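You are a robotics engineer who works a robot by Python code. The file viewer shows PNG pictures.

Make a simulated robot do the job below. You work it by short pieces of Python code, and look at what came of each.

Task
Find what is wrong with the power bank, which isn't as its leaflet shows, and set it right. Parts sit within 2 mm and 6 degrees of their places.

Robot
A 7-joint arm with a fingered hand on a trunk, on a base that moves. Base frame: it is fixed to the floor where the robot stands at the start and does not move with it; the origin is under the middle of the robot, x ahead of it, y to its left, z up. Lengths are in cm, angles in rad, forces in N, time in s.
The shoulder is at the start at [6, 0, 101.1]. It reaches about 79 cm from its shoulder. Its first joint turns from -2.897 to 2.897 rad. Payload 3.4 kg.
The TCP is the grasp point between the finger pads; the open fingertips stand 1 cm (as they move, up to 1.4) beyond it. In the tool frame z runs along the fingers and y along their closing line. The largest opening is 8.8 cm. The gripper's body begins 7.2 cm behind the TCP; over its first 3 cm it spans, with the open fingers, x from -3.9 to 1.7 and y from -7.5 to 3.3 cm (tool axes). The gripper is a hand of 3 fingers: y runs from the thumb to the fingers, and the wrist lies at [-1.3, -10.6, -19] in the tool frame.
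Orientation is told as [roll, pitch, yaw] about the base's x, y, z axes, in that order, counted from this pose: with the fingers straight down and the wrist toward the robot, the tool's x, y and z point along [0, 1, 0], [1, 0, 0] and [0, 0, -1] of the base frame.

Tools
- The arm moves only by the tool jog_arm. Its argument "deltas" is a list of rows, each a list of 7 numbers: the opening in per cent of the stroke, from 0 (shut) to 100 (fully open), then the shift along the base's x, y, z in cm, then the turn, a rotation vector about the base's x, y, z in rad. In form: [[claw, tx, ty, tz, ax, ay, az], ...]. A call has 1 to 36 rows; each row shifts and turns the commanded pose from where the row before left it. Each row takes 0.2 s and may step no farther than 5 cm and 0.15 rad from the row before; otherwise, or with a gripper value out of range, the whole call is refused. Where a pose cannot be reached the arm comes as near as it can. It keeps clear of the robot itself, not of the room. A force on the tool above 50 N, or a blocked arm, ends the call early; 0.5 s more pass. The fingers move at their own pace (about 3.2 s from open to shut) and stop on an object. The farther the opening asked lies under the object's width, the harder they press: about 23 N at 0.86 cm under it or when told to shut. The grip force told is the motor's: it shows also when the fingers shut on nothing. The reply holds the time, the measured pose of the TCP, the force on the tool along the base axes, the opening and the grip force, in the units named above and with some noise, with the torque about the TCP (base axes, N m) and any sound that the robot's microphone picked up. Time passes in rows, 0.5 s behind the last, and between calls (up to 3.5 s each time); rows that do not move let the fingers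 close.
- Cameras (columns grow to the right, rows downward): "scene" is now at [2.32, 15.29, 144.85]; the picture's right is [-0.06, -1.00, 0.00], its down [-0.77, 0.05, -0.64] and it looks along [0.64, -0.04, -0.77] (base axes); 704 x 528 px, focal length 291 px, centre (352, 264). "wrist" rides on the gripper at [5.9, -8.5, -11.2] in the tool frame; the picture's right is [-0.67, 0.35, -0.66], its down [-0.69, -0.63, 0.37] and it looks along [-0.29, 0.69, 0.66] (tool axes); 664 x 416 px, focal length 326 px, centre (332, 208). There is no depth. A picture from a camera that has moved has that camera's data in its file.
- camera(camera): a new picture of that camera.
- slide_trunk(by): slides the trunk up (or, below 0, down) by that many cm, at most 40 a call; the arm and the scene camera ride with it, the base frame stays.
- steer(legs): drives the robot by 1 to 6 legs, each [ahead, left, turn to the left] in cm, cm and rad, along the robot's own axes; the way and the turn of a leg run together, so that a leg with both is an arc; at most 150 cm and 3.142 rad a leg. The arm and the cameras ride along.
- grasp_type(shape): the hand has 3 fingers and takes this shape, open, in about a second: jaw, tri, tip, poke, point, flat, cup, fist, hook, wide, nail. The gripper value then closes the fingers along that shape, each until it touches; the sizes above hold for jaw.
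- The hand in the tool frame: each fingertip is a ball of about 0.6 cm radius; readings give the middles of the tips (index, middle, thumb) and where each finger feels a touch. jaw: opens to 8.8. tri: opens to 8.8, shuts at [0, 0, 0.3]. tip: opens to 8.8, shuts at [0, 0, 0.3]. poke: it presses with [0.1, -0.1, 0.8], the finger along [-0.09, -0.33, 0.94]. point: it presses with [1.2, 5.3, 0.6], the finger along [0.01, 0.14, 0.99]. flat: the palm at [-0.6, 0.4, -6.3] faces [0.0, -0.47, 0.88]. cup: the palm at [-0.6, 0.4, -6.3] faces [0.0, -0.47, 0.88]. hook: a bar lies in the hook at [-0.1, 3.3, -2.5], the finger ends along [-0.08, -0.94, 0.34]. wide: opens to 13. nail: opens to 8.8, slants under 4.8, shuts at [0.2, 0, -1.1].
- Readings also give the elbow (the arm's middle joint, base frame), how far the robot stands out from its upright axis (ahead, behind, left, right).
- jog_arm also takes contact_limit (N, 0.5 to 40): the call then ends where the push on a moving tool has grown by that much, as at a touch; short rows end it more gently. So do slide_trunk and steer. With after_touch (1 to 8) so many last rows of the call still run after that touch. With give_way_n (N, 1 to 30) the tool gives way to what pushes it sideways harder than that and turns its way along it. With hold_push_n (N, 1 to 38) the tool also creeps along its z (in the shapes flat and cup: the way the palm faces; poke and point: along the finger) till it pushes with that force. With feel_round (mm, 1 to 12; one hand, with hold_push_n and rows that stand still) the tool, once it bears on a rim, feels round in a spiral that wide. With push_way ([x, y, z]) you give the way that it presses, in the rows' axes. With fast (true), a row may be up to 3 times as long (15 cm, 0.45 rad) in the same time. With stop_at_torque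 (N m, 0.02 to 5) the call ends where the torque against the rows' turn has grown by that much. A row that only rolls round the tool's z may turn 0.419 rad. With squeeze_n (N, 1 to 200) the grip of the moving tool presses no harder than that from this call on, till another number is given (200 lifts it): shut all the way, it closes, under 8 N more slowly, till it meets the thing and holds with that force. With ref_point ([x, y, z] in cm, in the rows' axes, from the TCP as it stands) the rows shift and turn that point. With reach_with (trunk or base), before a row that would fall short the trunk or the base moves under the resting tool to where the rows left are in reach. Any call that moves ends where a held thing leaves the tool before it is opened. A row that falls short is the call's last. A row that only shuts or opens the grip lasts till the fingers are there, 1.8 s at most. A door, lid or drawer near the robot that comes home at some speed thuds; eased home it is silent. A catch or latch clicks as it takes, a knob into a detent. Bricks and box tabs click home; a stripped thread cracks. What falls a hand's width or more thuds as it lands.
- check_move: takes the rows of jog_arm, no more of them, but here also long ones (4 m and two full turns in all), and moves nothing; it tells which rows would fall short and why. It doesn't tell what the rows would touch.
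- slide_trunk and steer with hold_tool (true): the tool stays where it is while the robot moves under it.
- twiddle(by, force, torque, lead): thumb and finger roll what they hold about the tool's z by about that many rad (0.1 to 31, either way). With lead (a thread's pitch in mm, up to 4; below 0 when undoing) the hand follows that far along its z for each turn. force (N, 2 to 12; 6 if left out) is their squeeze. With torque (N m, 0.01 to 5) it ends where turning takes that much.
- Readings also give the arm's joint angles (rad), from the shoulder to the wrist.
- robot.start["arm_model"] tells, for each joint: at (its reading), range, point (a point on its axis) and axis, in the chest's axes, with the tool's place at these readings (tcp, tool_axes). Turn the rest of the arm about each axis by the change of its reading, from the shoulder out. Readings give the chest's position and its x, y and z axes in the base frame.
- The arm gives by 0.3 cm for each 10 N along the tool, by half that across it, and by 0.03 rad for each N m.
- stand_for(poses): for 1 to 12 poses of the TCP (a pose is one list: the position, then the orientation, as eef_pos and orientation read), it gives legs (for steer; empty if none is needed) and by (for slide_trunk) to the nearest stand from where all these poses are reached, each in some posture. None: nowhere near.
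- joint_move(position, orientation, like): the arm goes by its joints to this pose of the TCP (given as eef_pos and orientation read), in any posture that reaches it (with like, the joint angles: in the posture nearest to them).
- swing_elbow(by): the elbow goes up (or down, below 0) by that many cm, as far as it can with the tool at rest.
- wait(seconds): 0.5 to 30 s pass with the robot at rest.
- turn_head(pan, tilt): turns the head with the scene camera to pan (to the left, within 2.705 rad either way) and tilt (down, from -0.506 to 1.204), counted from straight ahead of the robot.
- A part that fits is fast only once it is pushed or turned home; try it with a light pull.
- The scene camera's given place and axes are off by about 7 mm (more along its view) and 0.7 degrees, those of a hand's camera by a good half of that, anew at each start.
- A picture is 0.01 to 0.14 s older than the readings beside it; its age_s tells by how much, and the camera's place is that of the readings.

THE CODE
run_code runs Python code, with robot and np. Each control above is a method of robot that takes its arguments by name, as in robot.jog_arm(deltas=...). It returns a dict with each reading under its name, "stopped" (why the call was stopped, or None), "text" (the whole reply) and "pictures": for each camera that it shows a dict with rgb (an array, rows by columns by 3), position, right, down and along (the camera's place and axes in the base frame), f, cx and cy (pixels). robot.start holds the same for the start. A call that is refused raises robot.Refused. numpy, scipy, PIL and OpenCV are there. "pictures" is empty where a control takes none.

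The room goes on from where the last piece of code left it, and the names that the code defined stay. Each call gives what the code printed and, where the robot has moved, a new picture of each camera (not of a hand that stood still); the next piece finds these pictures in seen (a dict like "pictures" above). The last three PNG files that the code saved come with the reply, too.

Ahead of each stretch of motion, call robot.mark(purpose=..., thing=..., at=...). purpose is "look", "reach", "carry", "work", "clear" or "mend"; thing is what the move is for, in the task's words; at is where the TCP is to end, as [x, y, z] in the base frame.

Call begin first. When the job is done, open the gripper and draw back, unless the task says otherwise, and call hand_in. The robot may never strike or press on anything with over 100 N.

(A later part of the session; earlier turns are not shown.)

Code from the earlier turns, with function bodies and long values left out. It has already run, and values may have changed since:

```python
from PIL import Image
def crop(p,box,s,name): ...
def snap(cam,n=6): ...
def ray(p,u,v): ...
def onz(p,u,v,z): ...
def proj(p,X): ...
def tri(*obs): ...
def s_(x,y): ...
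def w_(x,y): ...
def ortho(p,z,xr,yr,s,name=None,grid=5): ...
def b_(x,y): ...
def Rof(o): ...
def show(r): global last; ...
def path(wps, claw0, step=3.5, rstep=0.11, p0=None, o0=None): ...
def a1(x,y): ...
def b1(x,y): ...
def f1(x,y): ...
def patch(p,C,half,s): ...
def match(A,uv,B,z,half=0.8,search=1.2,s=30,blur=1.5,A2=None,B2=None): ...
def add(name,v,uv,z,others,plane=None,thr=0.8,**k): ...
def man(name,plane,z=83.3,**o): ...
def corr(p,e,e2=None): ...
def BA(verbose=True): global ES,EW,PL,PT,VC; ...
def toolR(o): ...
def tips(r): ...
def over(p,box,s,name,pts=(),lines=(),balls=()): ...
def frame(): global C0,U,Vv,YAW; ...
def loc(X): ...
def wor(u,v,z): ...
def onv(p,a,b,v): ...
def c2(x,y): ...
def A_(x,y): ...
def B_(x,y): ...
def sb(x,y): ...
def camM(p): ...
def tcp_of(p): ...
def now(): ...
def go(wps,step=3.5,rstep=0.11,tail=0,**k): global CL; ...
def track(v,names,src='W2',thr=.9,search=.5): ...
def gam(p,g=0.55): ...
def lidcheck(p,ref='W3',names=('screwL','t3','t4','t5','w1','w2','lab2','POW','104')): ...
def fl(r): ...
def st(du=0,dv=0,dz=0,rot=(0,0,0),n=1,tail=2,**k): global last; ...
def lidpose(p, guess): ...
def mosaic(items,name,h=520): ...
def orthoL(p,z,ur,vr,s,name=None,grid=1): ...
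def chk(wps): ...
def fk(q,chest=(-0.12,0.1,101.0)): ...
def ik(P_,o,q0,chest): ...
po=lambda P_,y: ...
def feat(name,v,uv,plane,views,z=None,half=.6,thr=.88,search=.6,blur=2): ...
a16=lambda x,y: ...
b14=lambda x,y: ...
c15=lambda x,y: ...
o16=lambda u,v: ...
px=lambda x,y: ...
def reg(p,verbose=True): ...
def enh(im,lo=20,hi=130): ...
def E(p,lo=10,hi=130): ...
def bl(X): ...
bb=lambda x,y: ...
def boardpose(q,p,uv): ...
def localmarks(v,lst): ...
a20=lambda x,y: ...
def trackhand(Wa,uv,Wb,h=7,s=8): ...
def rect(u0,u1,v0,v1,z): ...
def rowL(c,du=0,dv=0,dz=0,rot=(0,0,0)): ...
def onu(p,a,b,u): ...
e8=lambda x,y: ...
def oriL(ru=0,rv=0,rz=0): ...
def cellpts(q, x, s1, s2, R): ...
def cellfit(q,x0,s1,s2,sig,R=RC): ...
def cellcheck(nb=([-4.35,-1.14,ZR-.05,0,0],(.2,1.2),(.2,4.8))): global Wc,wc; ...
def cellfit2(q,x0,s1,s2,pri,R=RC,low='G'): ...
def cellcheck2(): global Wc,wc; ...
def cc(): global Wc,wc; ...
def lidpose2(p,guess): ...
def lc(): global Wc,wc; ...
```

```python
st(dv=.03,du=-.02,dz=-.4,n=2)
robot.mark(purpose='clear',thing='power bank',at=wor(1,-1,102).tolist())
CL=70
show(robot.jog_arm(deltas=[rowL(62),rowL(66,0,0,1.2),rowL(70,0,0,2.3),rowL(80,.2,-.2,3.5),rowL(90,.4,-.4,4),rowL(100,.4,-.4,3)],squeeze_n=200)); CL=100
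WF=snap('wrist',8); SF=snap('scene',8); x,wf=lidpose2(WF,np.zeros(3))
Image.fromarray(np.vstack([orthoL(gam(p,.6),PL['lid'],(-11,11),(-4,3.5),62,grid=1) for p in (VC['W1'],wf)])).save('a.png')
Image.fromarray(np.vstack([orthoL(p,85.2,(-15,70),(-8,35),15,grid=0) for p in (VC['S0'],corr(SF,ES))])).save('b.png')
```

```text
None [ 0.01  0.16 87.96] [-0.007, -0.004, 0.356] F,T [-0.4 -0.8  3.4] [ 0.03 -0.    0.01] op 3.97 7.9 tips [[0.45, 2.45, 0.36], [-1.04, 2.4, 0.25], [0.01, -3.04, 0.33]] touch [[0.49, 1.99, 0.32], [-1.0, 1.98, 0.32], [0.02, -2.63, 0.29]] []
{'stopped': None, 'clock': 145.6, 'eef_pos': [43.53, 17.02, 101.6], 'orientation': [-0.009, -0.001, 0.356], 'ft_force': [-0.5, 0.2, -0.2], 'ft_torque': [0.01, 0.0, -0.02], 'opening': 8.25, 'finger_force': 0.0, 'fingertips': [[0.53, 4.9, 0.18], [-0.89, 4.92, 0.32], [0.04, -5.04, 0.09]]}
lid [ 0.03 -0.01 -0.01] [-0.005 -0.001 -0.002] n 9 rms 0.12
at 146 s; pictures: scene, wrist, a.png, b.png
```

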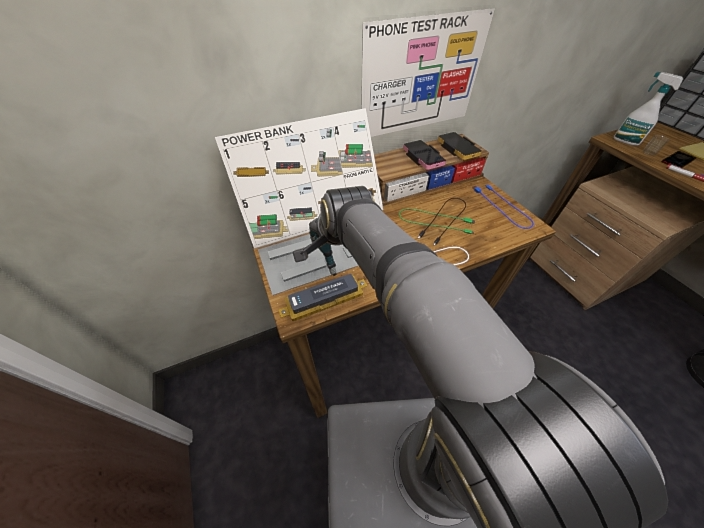

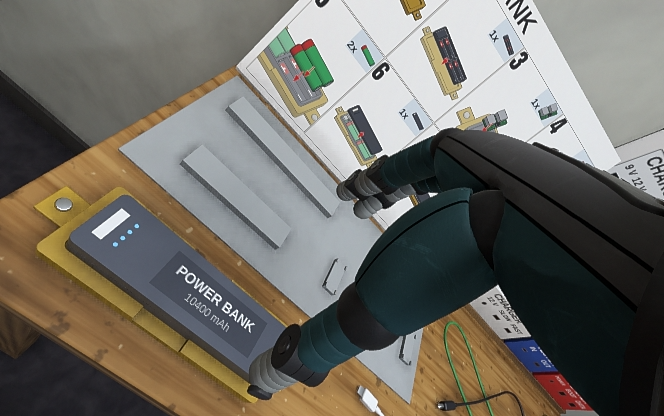

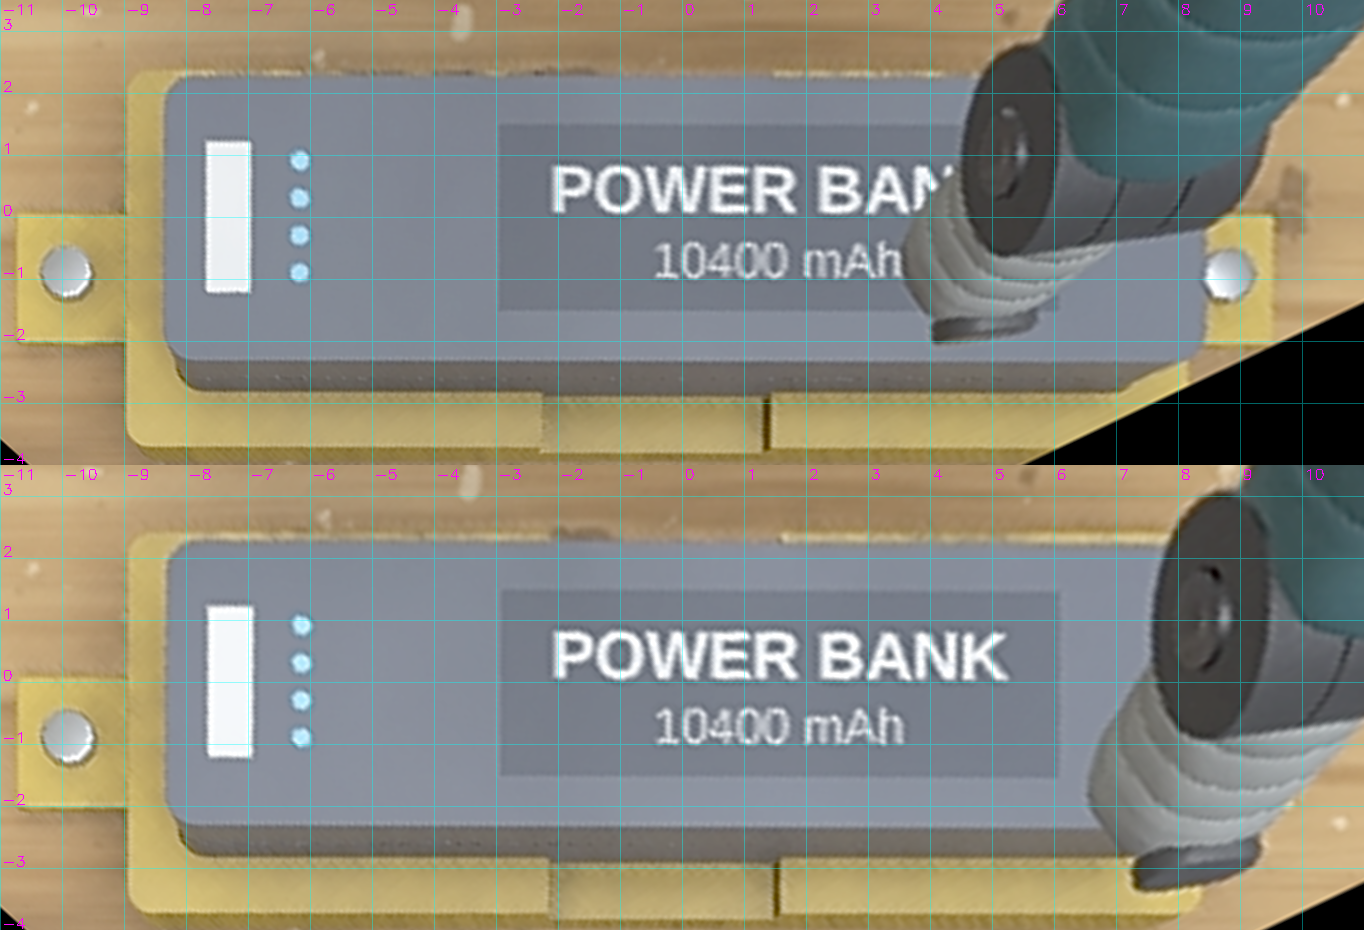

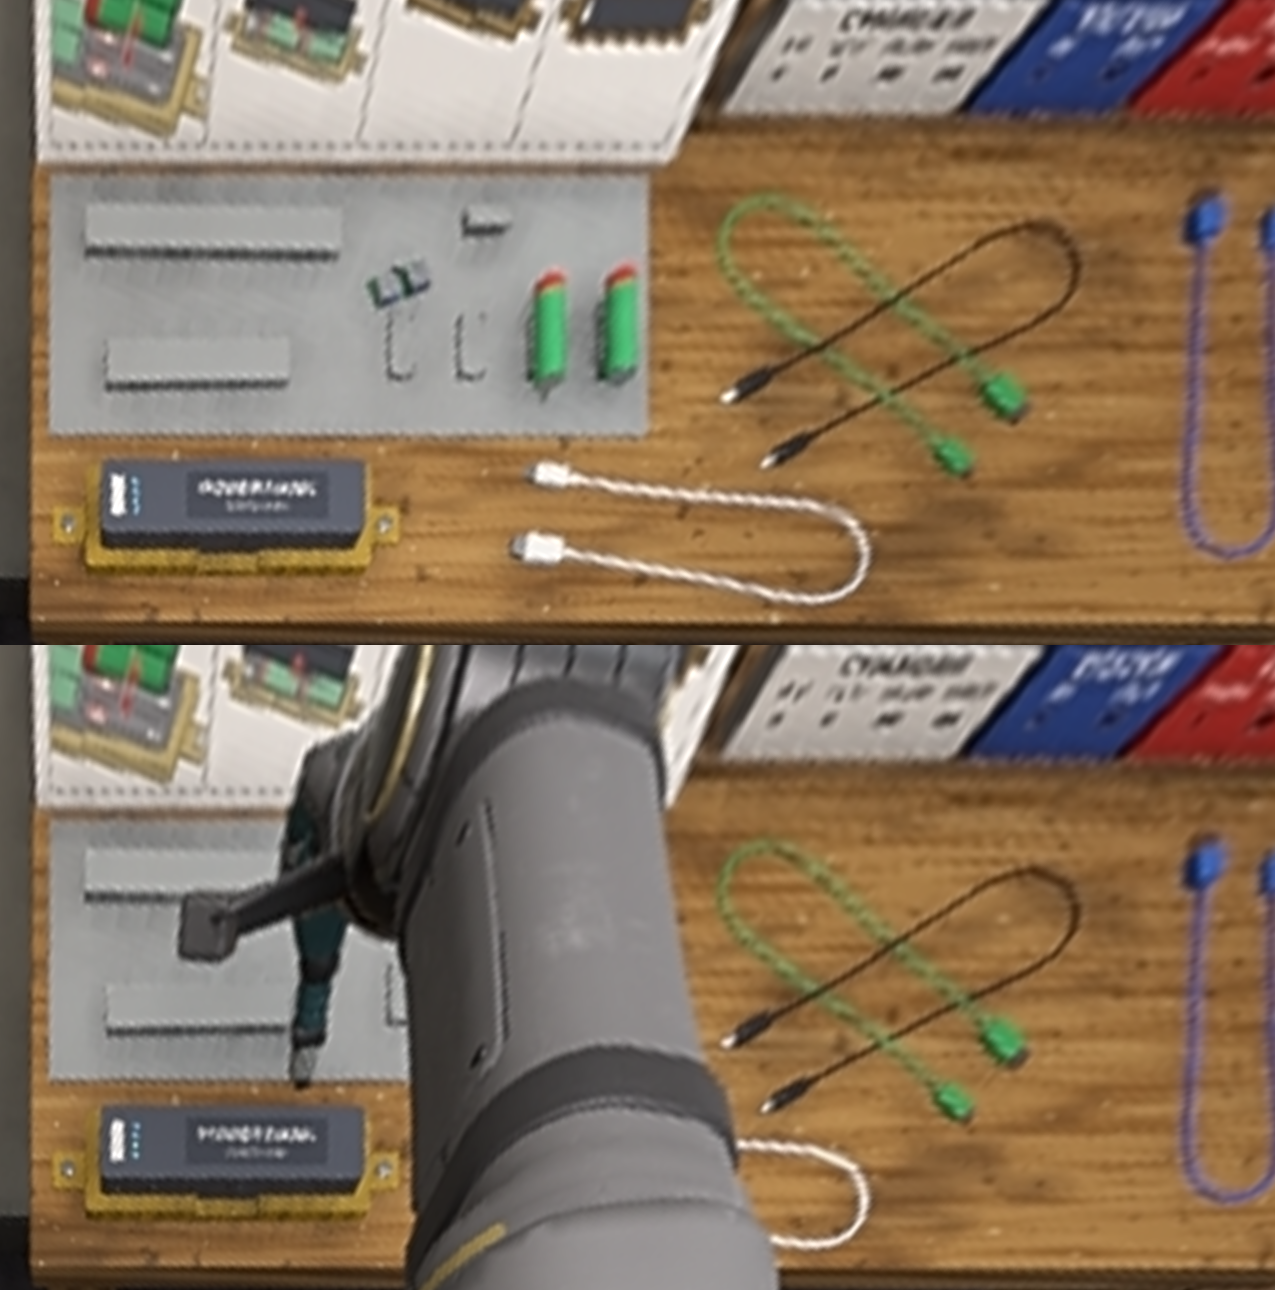

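Request:
hand_in()

```text
Handed in.
```

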